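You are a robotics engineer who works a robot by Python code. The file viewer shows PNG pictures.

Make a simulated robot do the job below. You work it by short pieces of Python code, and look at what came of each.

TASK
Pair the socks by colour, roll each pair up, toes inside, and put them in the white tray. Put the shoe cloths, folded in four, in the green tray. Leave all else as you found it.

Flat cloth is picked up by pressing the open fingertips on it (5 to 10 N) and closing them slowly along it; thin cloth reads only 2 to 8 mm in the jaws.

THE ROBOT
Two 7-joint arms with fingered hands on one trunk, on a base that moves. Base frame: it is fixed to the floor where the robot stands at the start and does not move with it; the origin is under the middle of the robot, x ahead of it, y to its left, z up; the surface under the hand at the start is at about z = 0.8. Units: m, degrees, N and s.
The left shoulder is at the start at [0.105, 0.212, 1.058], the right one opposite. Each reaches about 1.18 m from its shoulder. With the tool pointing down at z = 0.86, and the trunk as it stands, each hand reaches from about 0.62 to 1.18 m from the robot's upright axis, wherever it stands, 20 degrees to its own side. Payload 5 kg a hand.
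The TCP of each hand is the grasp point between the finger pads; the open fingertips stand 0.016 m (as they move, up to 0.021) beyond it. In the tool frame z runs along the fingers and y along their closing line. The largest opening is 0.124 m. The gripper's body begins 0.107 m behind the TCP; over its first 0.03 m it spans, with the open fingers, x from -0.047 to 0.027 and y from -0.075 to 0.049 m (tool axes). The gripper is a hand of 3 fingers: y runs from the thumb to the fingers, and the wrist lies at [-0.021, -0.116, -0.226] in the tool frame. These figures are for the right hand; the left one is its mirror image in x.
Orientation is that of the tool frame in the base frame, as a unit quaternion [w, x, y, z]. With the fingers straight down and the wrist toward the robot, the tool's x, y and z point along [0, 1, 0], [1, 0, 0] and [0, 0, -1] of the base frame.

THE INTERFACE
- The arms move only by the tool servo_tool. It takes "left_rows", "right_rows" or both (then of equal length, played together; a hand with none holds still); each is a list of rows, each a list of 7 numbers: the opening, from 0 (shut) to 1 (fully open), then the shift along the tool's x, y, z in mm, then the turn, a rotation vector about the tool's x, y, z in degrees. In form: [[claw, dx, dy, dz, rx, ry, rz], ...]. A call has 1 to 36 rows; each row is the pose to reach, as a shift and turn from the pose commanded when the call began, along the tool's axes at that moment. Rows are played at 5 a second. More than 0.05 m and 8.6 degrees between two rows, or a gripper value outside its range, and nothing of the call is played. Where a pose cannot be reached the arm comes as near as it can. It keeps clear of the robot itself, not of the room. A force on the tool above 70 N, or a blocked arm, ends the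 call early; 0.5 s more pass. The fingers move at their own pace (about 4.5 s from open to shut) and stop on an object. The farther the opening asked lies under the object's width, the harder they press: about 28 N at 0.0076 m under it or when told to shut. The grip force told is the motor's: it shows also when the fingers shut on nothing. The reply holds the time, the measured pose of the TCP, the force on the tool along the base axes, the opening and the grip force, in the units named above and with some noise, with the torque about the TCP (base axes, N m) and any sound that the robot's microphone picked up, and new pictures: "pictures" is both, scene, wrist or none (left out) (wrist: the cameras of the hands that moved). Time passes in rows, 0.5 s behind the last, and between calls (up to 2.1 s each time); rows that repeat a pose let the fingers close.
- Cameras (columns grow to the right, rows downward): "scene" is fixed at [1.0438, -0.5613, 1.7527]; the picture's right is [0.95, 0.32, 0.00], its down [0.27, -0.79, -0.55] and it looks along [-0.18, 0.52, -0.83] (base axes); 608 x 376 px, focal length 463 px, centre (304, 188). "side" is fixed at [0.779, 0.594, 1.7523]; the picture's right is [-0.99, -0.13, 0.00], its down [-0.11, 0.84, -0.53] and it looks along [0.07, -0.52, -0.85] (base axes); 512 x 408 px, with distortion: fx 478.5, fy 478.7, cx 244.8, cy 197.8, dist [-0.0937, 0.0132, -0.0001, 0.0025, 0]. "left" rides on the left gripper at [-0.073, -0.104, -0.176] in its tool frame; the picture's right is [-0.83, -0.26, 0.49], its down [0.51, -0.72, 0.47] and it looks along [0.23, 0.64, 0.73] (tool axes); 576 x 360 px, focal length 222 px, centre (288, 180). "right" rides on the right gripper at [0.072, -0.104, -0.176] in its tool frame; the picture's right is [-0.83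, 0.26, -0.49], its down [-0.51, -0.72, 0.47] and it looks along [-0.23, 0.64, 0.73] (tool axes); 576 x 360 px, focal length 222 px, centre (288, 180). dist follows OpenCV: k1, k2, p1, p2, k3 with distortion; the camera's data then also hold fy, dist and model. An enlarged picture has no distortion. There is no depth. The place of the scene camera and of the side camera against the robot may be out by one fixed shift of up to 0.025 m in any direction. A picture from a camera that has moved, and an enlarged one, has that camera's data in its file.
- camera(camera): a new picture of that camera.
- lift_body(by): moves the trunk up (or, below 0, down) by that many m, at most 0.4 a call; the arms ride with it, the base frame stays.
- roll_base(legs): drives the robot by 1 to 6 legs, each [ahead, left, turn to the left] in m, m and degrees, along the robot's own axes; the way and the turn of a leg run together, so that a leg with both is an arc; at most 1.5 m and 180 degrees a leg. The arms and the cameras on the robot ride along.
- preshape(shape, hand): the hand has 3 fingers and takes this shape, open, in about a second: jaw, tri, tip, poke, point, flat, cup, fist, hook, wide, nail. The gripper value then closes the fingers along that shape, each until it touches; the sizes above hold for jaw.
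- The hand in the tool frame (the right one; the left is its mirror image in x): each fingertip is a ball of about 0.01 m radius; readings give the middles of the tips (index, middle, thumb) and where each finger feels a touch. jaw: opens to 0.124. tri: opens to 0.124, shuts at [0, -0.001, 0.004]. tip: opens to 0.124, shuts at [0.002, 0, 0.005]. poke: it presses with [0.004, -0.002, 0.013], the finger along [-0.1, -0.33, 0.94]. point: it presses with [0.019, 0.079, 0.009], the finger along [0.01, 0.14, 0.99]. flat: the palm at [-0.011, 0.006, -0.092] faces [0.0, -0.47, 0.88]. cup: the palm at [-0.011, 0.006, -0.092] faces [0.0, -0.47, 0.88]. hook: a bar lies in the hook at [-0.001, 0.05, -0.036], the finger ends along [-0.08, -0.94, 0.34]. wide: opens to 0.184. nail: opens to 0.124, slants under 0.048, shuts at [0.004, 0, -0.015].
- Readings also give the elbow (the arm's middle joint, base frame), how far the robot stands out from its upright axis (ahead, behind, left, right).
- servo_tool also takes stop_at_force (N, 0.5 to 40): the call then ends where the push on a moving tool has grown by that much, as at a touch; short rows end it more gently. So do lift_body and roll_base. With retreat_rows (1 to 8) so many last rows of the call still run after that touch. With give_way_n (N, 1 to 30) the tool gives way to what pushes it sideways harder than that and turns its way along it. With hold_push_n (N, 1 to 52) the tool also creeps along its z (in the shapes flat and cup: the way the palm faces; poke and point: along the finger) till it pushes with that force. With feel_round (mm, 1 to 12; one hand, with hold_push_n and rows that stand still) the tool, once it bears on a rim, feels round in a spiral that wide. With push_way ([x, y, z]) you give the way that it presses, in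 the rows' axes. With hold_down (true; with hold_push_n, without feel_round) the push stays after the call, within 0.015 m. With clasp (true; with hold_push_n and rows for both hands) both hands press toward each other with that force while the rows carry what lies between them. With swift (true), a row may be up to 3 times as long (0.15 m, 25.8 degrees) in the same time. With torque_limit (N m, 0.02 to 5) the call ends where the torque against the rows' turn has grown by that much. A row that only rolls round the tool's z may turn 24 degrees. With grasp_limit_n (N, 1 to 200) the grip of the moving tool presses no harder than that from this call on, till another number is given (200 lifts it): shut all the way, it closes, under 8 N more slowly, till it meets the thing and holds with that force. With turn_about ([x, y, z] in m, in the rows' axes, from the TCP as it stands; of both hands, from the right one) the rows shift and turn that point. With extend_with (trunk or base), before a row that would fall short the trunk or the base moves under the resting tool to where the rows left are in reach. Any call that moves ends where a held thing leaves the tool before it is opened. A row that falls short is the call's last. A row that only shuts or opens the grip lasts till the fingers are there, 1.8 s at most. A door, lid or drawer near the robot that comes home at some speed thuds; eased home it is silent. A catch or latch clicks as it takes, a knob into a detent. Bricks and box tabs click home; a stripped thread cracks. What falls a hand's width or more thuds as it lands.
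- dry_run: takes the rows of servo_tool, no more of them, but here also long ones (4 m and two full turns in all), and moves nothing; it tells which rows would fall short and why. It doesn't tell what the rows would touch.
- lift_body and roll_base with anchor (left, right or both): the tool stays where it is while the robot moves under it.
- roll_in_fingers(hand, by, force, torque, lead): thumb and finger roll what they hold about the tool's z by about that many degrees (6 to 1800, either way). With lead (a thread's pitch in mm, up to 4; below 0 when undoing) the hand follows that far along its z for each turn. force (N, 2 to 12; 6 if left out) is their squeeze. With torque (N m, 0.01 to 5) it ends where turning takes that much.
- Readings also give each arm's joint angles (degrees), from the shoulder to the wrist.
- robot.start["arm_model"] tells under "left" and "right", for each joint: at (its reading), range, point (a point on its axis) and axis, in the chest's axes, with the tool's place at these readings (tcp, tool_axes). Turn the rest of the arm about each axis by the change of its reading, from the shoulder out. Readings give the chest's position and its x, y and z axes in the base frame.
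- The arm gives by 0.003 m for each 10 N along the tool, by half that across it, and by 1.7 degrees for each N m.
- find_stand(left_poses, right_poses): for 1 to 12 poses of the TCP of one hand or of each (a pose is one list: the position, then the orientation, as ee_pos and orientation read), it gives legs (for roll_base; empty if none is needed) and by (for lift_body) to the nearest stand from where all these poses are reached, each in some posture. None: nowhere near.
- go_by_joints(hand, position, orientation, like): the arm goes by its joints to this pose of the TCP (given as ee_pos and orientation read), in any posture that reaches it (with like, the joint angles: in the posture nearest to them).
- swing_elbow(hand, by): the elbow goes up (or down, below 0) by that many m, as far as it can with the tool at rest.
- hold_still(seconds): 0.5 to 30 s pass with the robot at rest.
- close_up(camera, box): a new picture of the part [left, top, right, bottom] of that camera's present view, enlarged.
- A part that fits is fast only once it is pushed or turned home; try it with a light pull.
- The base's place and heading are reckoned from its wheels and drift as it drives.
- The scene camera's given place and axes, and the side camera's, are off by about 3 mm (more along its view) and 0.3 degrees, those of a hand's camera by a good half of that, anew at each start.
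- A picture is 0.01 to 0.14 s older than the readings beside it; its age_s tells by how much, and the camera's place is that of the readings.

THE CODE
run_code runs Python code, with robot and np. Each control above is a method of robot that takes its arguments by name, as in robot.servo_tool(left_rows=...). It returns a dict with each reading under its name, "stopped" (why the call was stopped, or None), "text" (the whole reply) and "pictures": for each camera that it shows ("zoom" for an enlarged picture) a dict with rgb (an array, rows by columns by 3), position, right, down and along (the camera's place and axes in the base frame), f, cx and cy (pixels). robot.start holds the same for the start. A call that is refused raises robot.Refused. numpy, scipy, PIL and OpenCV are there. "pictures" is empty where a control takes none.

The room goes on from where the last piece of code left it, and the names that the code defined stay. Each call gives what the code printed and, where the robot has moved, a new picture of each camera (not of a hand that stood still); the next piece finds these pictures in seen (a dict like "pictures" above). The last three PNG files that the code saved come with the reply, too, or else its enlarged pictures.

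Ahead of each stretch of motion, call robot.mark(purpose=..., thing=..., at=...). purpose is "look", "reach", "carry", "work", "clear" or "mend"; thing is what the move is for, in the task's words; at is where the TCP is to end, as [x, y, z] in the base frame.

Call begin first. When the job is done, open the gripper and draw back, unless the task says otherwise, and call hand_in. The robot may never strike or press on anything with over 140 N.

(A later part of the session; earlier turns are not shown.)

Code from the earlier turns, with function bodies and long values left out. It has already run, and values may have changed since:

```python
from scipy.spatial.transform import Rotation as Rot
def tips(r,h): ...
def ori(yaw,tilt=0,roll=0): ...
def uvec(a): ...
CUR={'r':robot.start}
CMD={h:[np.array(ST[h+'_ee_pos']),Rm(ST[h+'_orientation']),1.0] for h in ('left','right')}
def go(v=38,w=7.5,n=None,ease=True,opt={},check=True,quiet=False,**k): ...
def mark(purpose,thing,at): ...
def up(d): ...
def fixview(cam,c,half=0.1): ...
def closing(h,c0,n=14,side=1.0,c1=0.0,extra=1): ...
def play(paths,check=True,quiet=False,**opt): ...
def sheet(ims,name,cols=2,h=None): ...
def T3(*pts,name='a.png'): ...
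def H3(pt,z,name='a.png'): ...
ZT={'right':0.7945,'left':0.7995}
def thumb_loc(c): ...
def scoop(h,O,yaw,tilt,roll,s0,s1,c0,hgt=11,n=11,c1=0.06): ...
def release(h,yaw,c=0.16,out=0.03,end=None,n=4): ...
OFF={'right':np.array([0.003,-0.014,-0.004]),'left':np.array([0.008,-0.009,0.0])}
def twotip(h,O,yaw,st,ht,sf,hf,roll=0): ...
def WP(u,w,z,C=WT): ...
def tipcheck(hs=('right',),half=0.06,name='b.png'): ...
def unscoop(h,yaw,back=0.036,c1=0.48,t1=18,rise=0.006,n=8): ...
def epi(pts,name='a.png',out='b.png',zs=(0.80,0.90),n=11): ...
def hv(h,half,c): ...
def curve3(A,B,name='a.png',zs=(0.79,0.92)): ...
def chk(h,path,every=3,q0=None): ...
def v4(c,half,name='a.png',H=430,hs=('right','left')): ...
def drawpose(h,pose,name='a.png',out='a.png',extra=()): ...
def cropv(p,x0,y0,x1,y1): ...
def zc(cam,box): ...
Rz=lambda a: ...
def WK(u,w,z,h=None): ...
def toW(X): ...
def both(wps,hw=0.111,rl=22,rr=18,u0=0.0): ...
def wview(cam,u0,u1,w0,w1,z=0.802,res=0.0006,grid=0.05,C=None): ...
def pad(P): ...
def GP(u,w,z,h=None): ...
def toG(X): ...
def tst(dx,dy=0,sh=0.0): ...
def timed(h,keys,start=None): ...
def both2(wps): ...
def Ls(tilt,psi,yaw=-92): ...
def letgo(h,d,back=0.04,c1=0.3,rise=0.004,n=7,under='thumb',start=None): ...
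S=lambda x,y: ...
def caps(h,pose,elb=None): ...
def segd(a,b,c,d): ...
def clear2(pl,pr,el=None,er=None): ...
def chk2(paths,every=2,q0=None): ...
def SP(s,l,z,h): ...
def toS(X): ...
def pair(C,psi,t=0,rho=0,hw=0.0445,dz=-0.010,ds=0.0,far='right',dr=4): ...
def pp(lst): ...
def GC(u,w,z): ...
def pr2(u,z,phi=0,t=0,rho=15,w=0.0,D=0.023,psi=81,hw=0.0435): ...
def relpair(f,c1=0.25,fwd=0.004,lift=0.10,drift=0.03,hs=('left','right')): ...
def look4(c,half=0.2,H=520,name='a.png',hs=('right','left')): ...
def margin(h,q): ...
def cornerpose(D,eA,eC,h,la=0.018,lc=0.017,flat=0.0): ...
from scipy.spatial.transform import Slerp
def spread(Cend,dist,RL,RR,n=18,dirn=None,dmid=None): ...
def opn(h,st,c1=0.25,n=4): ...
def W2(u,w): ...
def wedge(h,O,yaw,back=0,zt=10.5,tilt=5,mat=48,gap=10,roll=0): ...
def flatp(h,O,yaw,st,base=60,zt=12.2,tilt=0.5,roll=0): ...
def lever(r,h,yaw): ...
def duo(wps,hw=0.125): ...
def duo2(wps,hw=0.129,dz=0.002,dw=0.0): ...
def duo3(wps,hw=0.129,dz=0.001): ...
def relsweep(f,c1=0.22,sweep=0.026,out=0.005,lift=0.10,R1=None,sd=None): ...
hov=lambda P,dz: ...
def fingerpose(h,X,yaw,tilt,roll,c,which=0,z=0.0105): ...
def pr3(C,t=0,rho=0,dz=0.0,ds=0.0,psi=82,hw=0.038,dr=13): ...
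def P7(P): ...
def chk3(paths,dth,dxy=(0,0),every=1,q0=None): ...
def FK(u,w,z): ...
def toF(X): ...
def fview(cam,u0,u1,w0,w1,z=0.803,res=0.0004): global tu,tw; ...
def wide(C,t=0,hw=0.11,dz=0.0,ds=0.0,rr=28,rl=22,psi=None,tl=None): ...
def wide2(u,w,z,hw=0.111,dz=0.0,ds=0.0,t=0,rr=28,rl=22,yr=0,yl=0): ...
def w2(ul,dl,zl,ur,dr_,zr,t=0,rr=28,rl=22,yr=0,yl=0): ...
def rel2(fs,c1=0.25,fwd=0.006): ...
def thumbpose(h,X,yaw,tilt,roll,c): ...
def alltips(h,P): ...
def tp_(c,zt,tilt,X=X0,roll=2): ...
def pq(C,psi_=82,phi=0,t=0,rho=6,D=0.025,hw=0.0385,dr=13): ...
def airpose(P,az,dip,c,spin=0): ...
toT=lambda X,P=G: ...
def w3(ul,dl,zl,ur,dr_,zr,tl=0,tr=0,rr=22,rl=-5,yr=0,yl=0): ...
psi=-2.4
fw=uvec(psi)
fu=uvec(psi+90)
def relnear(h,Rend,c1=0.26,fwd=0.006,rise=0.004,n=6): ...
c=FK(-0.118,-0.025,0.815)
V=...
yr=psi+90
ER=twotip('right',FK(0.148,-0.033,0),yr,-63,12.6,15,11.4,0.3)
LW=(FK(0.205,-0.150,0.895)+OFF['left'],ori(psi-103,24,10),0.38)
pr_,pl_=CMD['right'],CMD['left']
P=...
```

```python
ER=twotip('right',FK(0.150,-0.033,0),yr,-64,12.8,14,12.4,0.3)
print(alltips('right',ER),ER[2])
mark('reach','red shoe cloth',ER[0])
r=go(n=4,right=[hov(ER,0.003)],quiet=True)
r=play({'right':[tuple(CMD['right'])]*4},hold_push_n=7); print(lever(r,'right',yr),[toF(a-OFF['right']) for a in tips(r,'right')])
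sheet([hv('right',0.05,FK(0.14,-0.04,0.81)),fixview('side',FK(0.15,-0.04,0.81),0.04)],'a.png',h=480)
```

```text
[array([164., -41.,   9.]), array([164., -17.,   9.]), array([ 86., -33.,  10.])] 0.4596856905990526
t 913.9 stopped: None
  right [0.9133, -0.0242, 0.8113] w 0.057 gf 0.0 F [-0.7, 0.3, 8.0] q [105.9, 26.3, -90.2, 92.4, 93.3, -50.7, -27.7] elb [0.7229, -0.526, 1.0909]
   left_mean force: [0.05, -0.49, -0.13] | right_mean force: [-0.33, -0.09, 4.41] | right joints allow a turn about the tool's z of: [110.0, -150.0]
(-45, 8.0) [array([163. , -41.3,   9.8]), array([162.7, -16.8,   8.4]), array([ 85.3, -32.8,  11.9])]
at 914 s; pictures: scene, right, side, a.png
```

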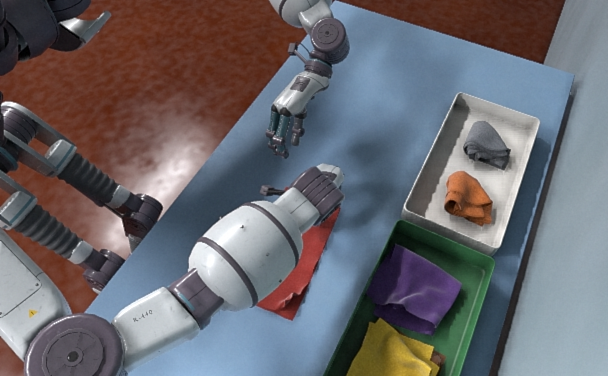

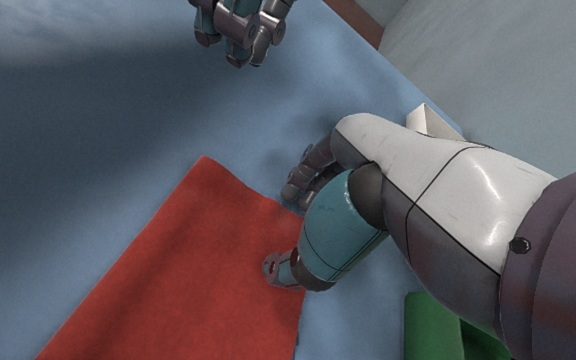

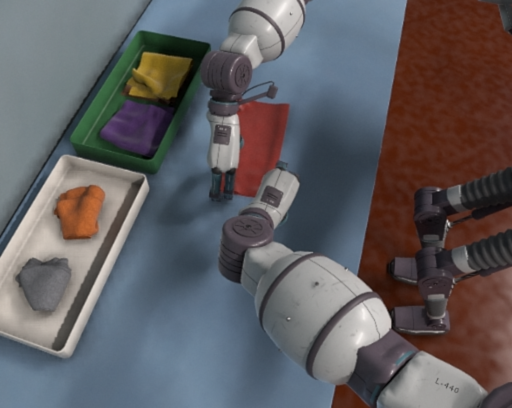

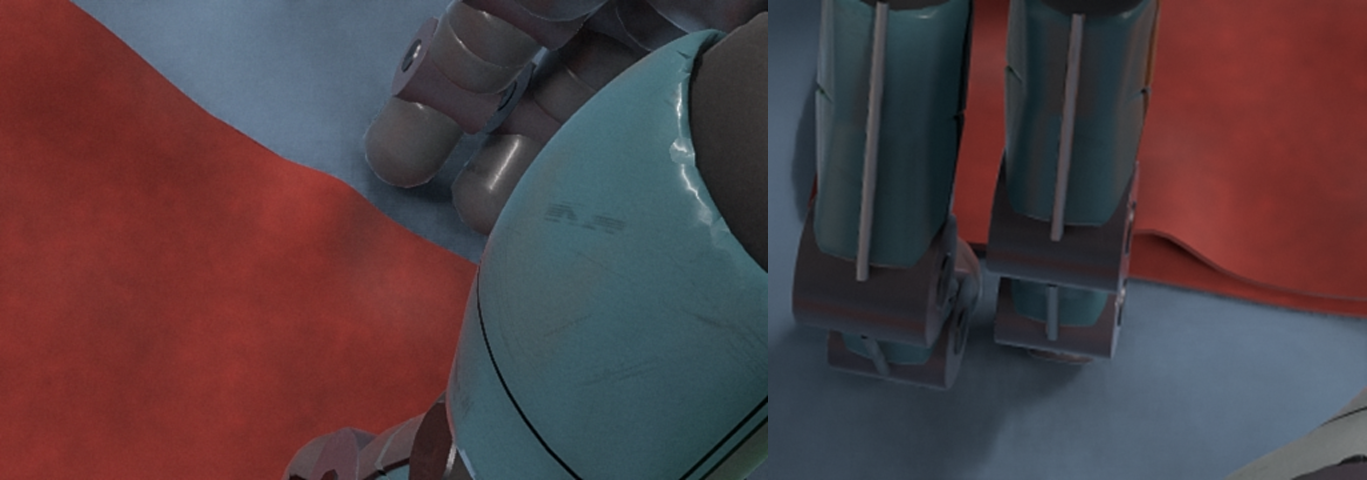

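```python
p,R,c=CMD['right']; R2=ori(yr,-1.8,0.0)
p2=p+R@thumb_loc(c)-R2@thumb_loc(c)+up(0.0006)
r=play({'right':[(p2,R2,c)]*3},hold_push_n=7); print(lever(r,'right',yr),[toF(a-OFF['right']) for a in tips(r,'right')])
```

```text
t 914.7 stopped: None
  right [0.9136, -0.0237, 0.8117] w 0.0567 gf 0.1 F [-0.6, 0.1, 6.2] q [106.3, 25.9, -90.6, 92.3, 92.8, -51.3, -27.0] elb [0.725, -0.5228, 1.0929]
   left_mean force: [0.02, -0.43, -0.14] | right_mean force: [-0.79, -0.17, 6.52] | right_touch: [[0.0142, 0.0394, 0.0163], [-0.0102, 0.036, 0.0162], -] | right joints allow a turn about the tool's z of: [110.0, -150.0]
(24, 6.2) [array([163.4, -41. ,   9.6]), array([163.1, -16.5,   8.2]), array([ 85.8, -33. ,  11.3])]
at 915 s; pictures: scene, side
```

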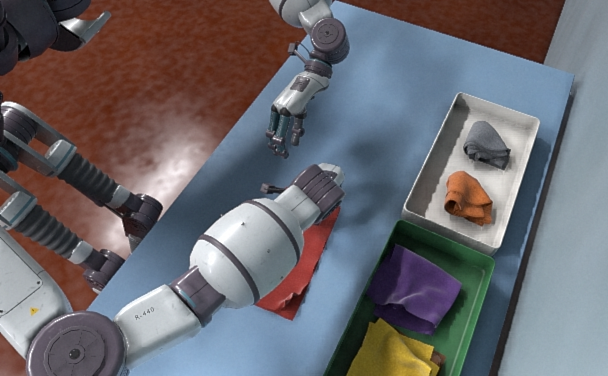

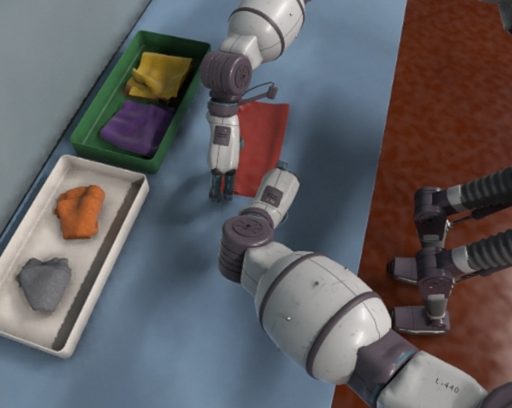

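```python
c0=ER[2]; rows=closing('right',c0,n=14,side=-1)
rows=[(p,ori(yr,-1.65-0.5*min(1,(i+1)/12),0.2),c) for i,(p,R,c) in enumerate(rows)]
mark('work','red shoe cloth',rows[-1][0])
r=play({'right':rows},hold_push_n=7); print(lever(r,'right',yr),[toF(a-OFF['right']) for a in tips(r,'right')])
c=FK(0.10,-0.04,0.815)
V=[hv('right',0.07,c),hv('left',0.07,c),fixview('side',FK(0.11,-0.06,0.815),0.06),fixview('scene',FK(0.0,-0.04,0.81),0.12)]
sheet(V,'a.png',h=520)
```

```text
t 918.2 stopped: None
  right [0.9118, -0.0485, 0.8096] w 0.0081 gf 27.6 F [-1.4, 1.6, 8.5] q [105.8, 28.4, -90.0, 93.6, 93.3, -52.1, -28.3] elb [0.716, -0.5429, 1.092]
   left_mean force: [0.0, -0.47, -0.06] | right_mean force: [-1.06, 2.04, 8.28] | right joints allow a turn about the tool's z of: [130.0, -150.0]
(12, 8.5) [array([111.6, -41.8,   9.4]), array([111.3, -18.1,   9.4]), array([100.9, -33. ,  14. ])]
at 918 s; pictures: scene, right, side, a.png
```

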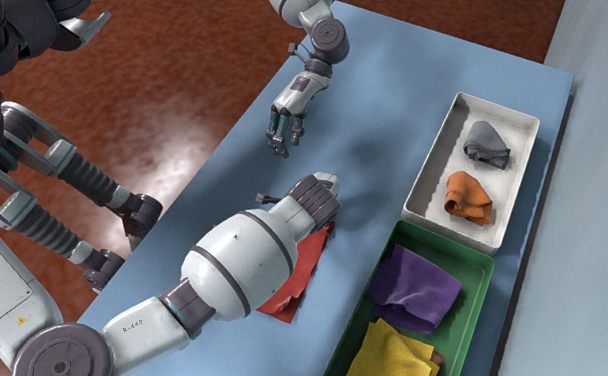

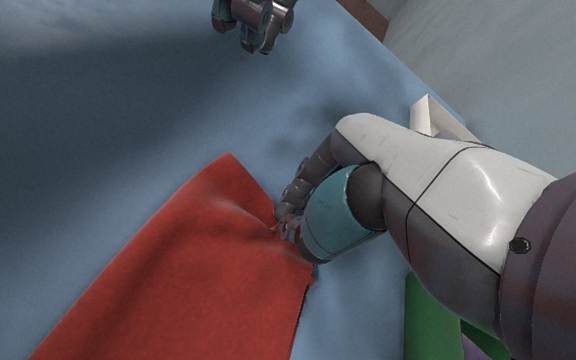

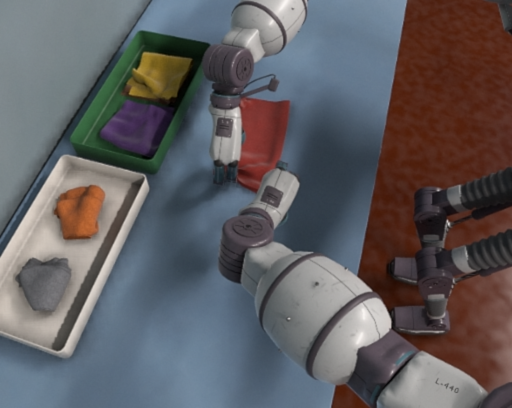

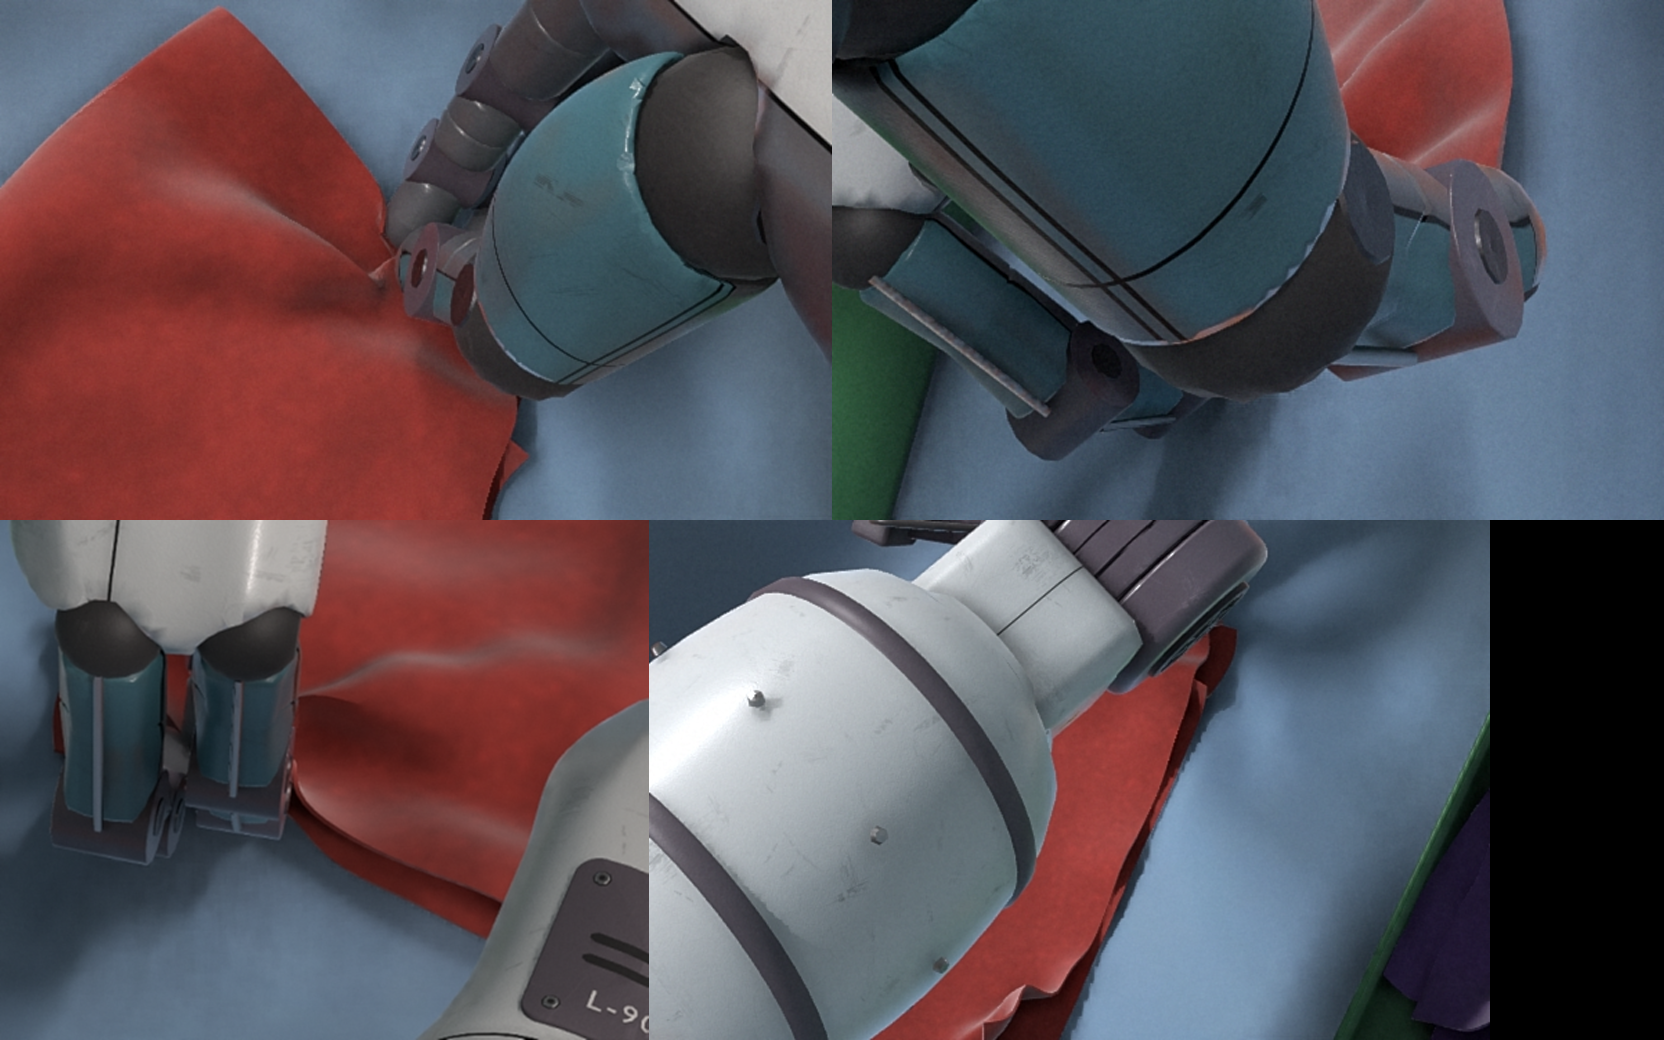

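```python
c=FK(0.10,-0.04,0.812)
V=[hv('right',0.03,c),fixview('side',FK(0.105,-0.035,0.812),0.03),hv('right',0.04,FK(0.07,0.0,0.808)),fixview('scene',FK(0.075,0.0,0.808),0.035)]
sheet(V,'b.png',h=520)
sheet([fview(c,-0.19,0.19,-0.19,0.04,z=0.805) for c in ('scene','side','right')],'c.png',h=480)
```

```text
at 918 s; pictures: b.png, c.png
```

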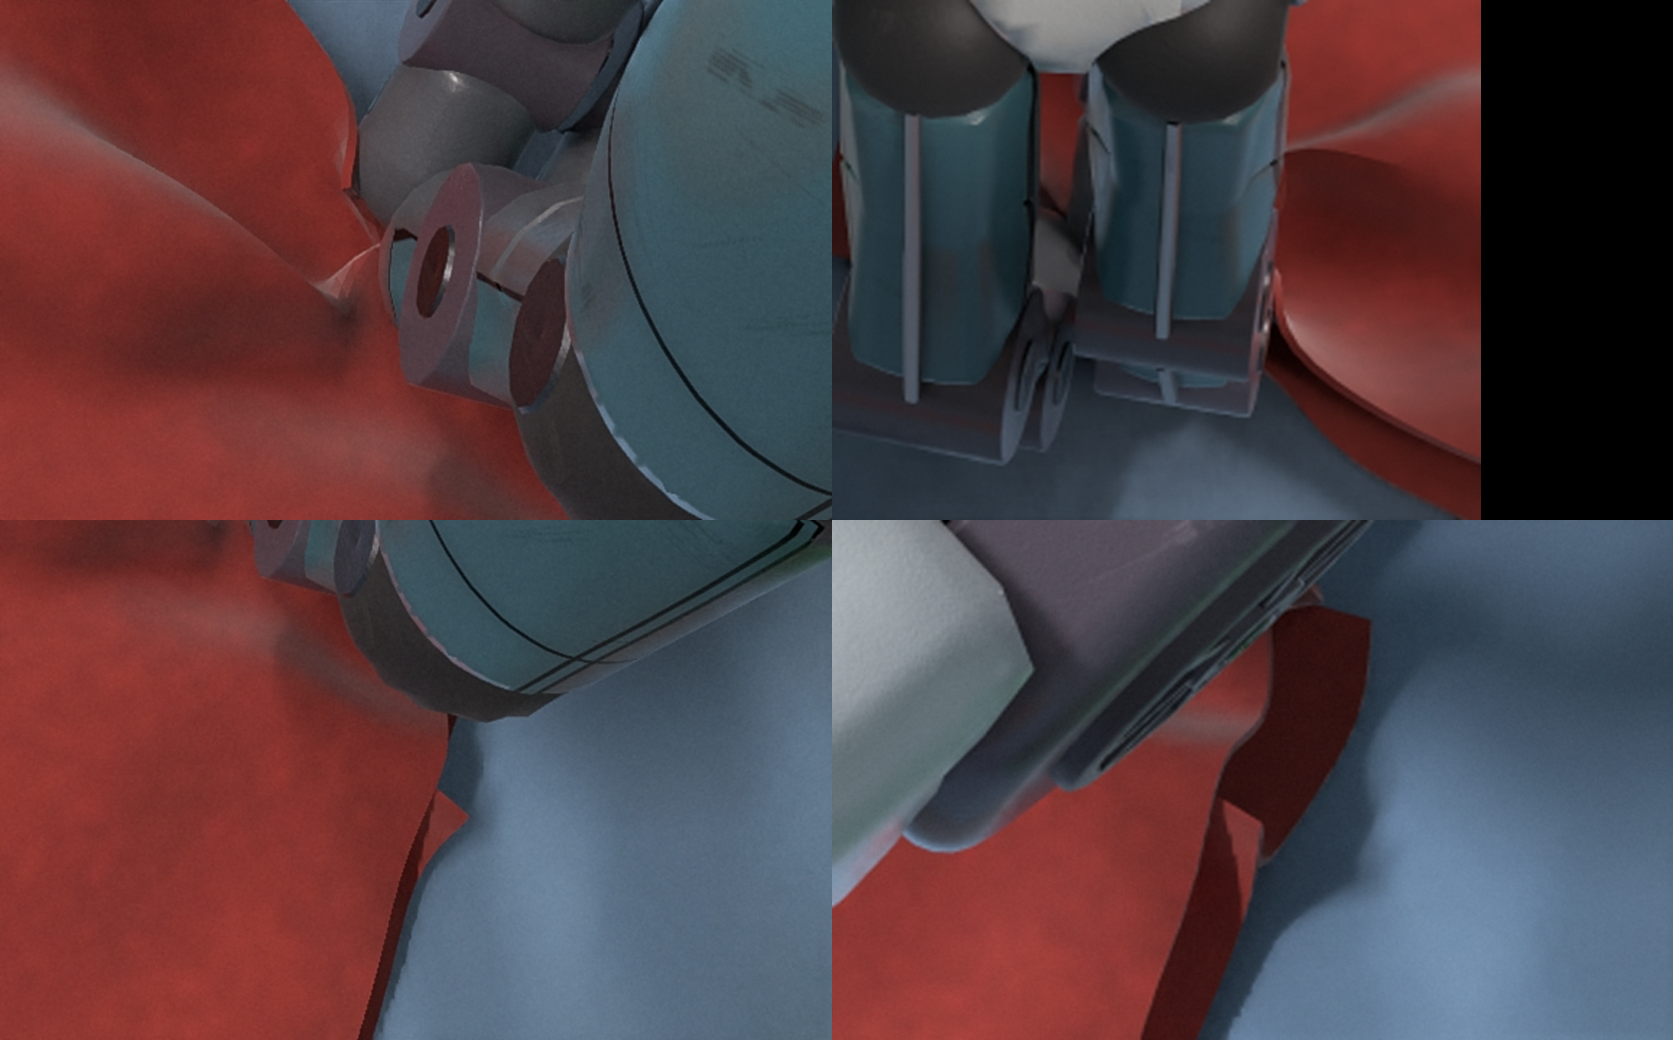

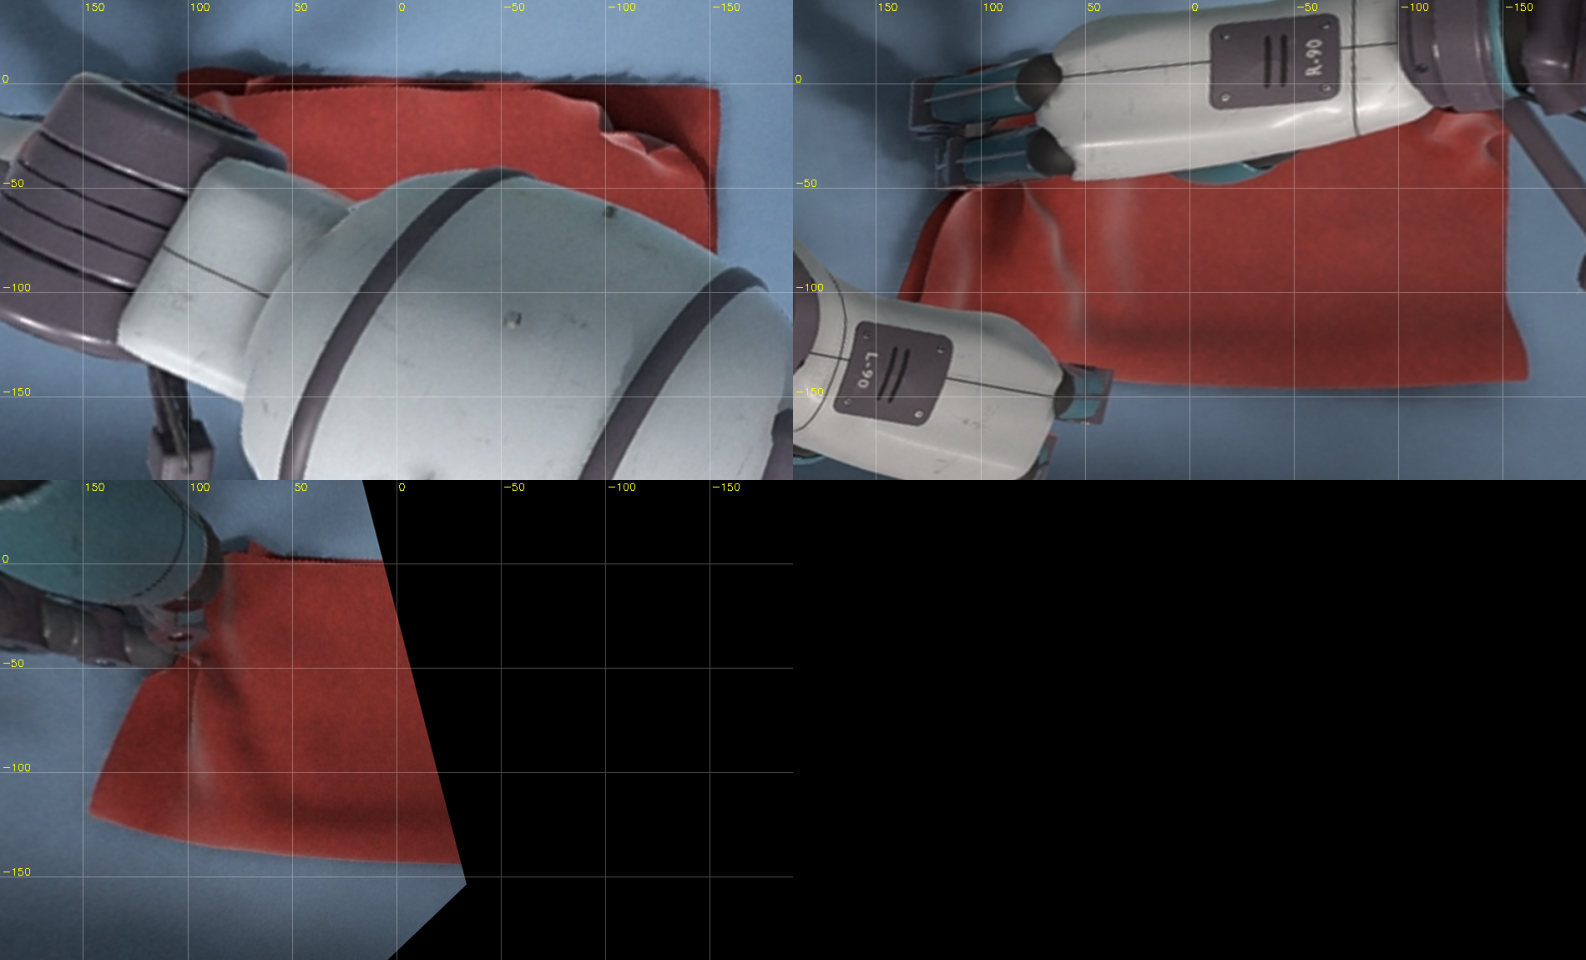

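```python
pm=np.array(CUR['r']['right_ee_pos']); CMD['right'][0]=pm
E2=twotip('right',FK(0.148,-0.034,0),yr,-72,27,16,27,0.3)
rows=[]
n=12
for k in np.arange(1,n+1)/n:
    c=float(E2[2]*k); X=FK(0.097+(0.076-0.097)*k,-0.034,0)
    rows.append(thumbpose('right',np.array([X[0],X[1],ZT['right']-OFF['right'][2]+0.016+0.011*min(1,k*2)]),yr,-2+2*k,0.3,c))
print(alltips('right',rows[0]),alltips('right',rows[-1]))
mark('mend','red shoe cloth',rows[-1][0])
r=play({'right':rows})
c=FK(0.11,-0.04,0.812)
V=[hv('right',0.07,c),hv('left',0.07,c),fixview('side',FK(0.125,-0.05,0.815),0.06),fixview('scene',FK(0.08,-0.01,0.81),0.06)]
sheet(V,'a.png',h=520)
sheet([fview(c,-0.19,0.19,-0.19,0.04,z=0.805) for c in ('scene','side','right')],'c.png',h=480)
```

```text
[array([122., -42.,  14.]), array([122., -18.,  13.]), array([ 95., -34.,  15.])] [array([164., -42.,  24.]), array([164., -18.,  23.]), array([ 76., -34.,  24.])]
t 921.1 stopped: None
  right [0.912, -0.0311, 0.8221] w 0.0608 gf 0.0 F [-0.1, 0.0, 0.2] q [105.8, 27.3, -88.8, 93.4, 93.5, -52.0, -27.6] elb [0.7199, -0.534, 1.091]
   right joints allow a turn about the tool's z of: [180.0, -150.0]
at 921 s; pictures: scene, right, side, a.png, c.png
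```

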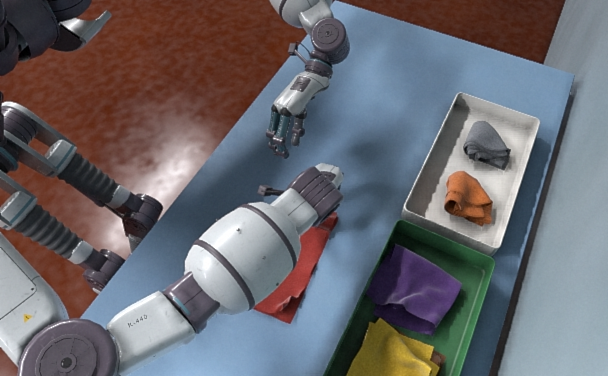

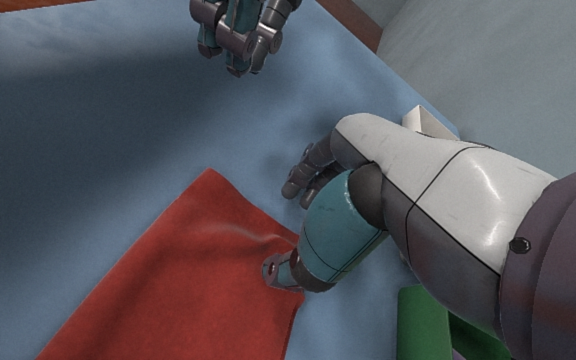

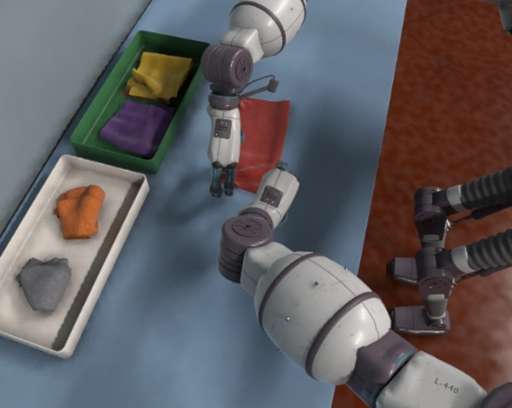

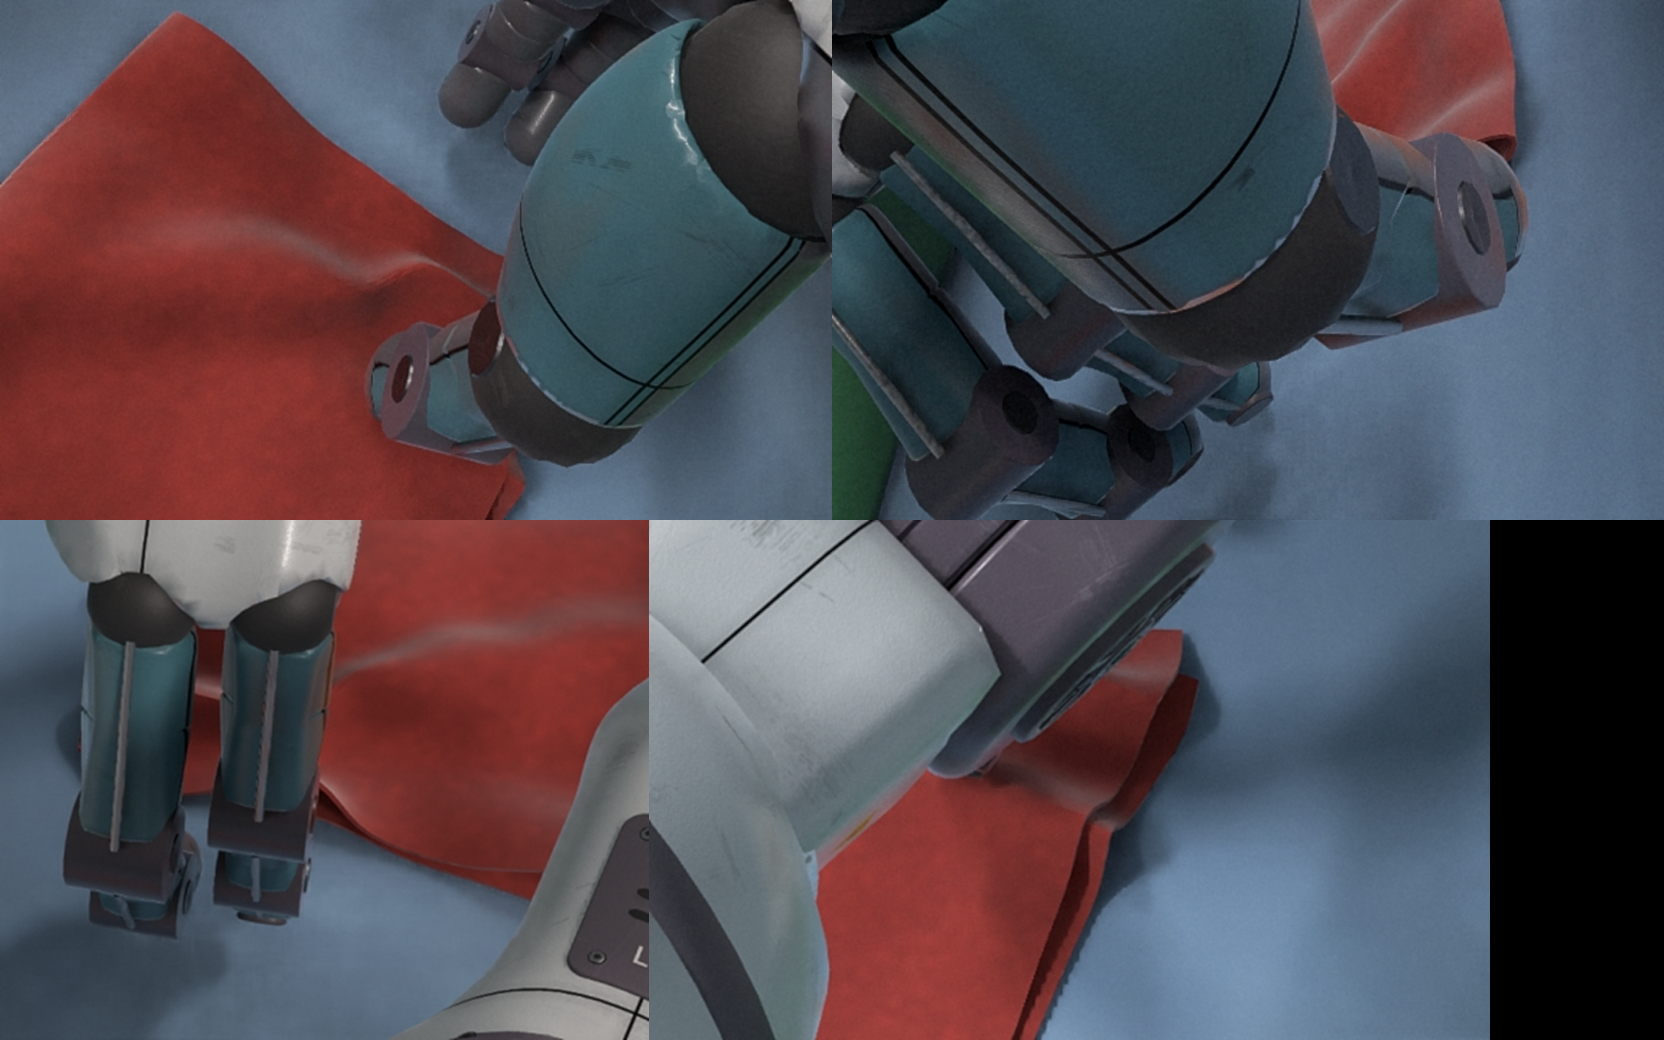

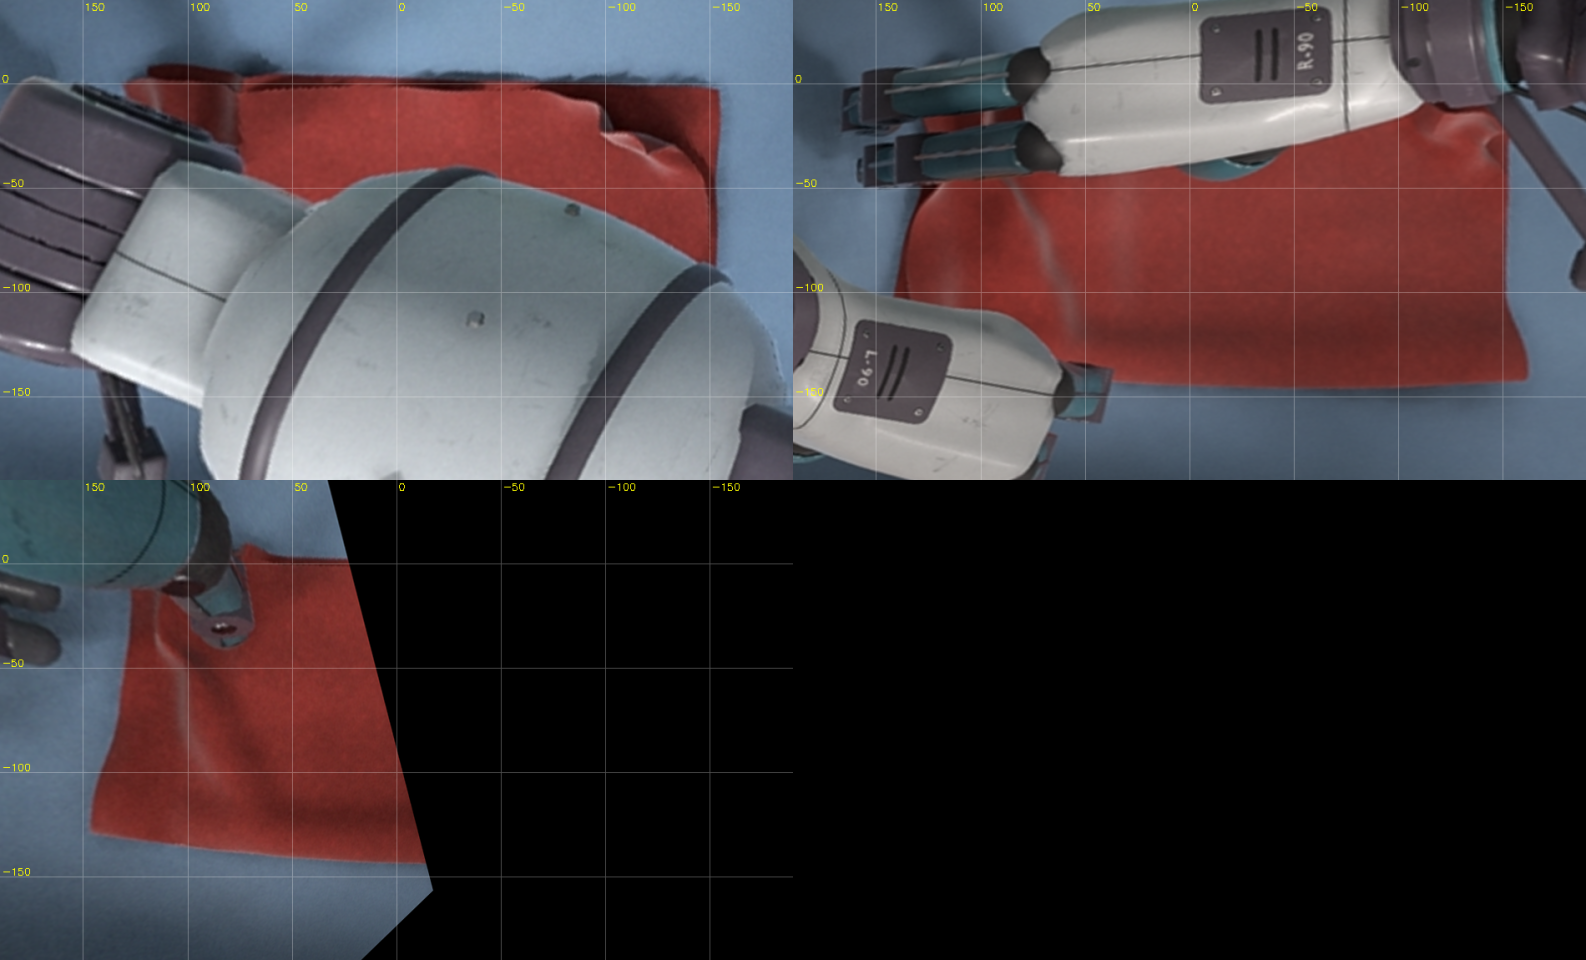

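```python
Rp=[(200,22),(260,80),(320,130),(380,175),(440,218),(503,258)]
E=curve3([(195,793),(322,792),(360,828),(420,858),(500,872)],Rp,zs=(0.79,0.85)); print([toF(x).round().tolist() for x in E])
for z in (0.802,0.807,0.812): print(z,'bot edge',toF(H3((320,815),z)),toF(H3((420,870),z)),'top corner',toF(H3((1182,632),z)),'bot corner',toF(H3((1198,681),z)),'side',toF(H3((78,746),z)))
X,e=T3((78,746),(1198,681)); print(toF(X),e)
X,e=T3((523,487),(1110,828)); print('hump bottom layer',toF(X),e)
X,e=T3((205,697),(440,262)); print('hump top',toF(X),e)
sheet([fixview('side',FK(0.12,-0.025,0.81),0.03),fixview('scene',FK(0.10,0.0,0.81),0.03)],'b.png',h=500)
```

```text
(195, 793) [([0.928, -0.026, 0.805], 0.7)]
(322, 792) [([0.898, -0.025, 0.812], 0.8)]
(360, 828) [([0.888, -0.02, 0.807], 1.2)]
(420, 858) [([0.873, -0.016, 0.804], 0.7)]
(500, 872) [([0.854, -0.012, 0.807], 1.2)]
[[127.0, -20.0, 6.0], [126.0, -50.0, 12.0], [131.0, -60.0, 7.0], [135.0, -75.0, 4.0], [138.0, -94.0, 8.0]]
0.802 bot edge [125.9 -49.5   2. ] [136.9 -75.4   2. ] top corner [132.2   0.6   2. ] bot corner [120.8   8.6   2. ] side [117.1  10.7   2. ]
0.807 bot edge [129.2 -50.2   7. ] [140.  -75.9   7. ] top corner [129.4   1.3   7. ] bot corner [117.9   9.3   7. ] side [120.3   9.7   7. ]
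0.812 bot edge [132.4 -50.9  12. ] [143.1 -76.4  12. ] top corner [126.4   2.   12. ] bot corner [115.    9.9  12. ] side [123.6   8.6  12. ]
[119.    9.5   5.2] [0.0005 0.0005]
hump bottom layer [68.3  4.  15.5] [0.0002 0.0002]
hump top [110.2 -26.5  16.4] [0.008 0.008]
at 921 s; pictures: b.png
```

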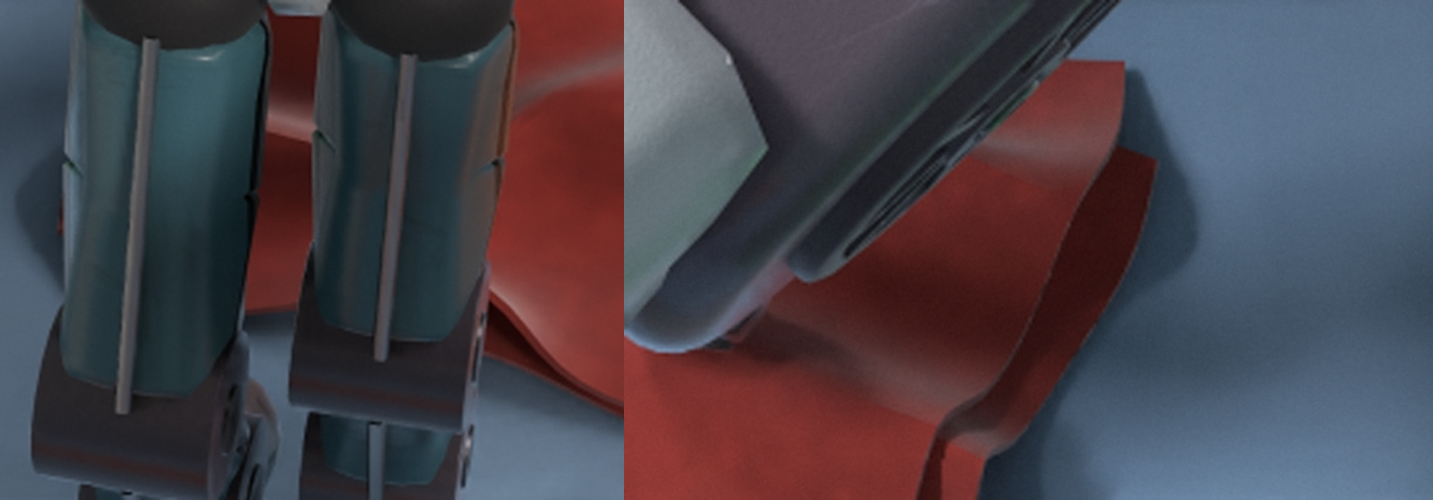

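```python
import inspect
import linecache
ks=sorted([k for k in linecache.cache if k.startswith('code')],key=lambda s:int(''.join(c for c in s if c.isdigit()) or 0))
print(ks[-12:])
V=look4(FK(0.11,-0.06,0.81),half=0.16,H=480)
```

```text
['code438', 'code439', 'code440', 'code441', 'code442', 'code443', 'code444', 'code445', 'code446', 'code447', 'code448', 'code449']
at 921 s; pictures: a.png
```

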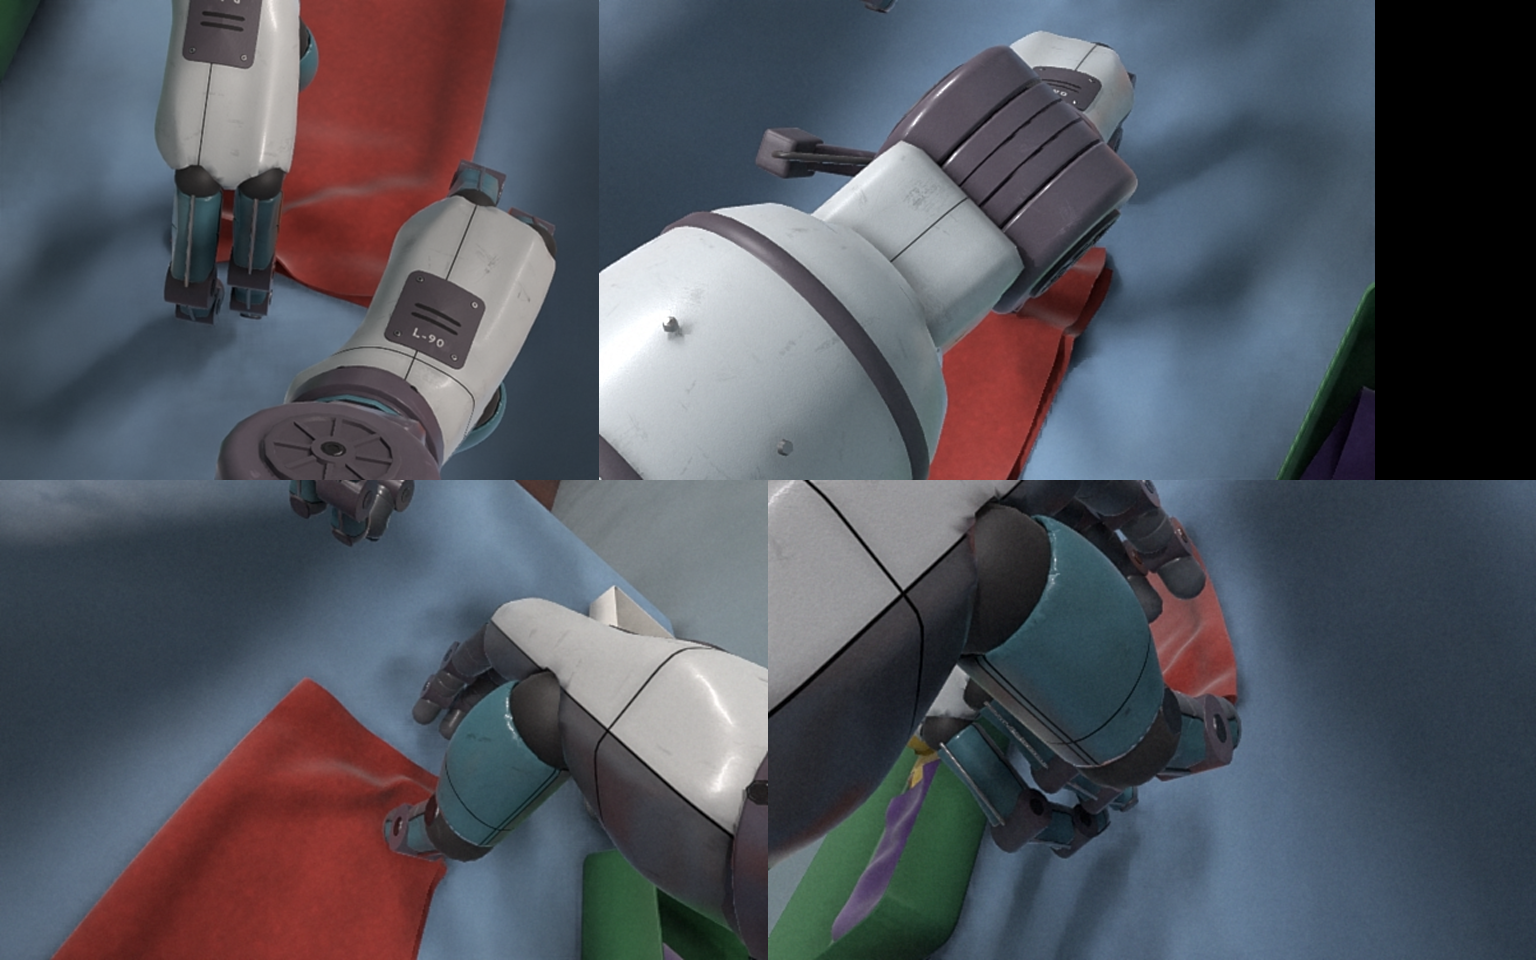

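```python
c=FK(0.10,-0.04,0.812)
V=[hv('right',0.06,c),hv('left',0.07,c),fixview('side',FK(0.11,-0.05,0.815),0.05),fixview('scene',FK(0.08,-0.01,0.81),0.05)]
sheet(V,'a.png',h=520)
sheet([fview(c,-0.19,0.19,-0.19,0.04,z=0.805) for c in ('scene','side','right')],'c.png',h=480)
print(alltips('right',CMD['right']),CMD['right'][2])
```

```text
[array([162., -42.,  20.]), array([162., -18.,  20.]), array([ 74., -34.,  21.])] 0.5403225806451613
at 921 s; pictures: a.png, c.png
```

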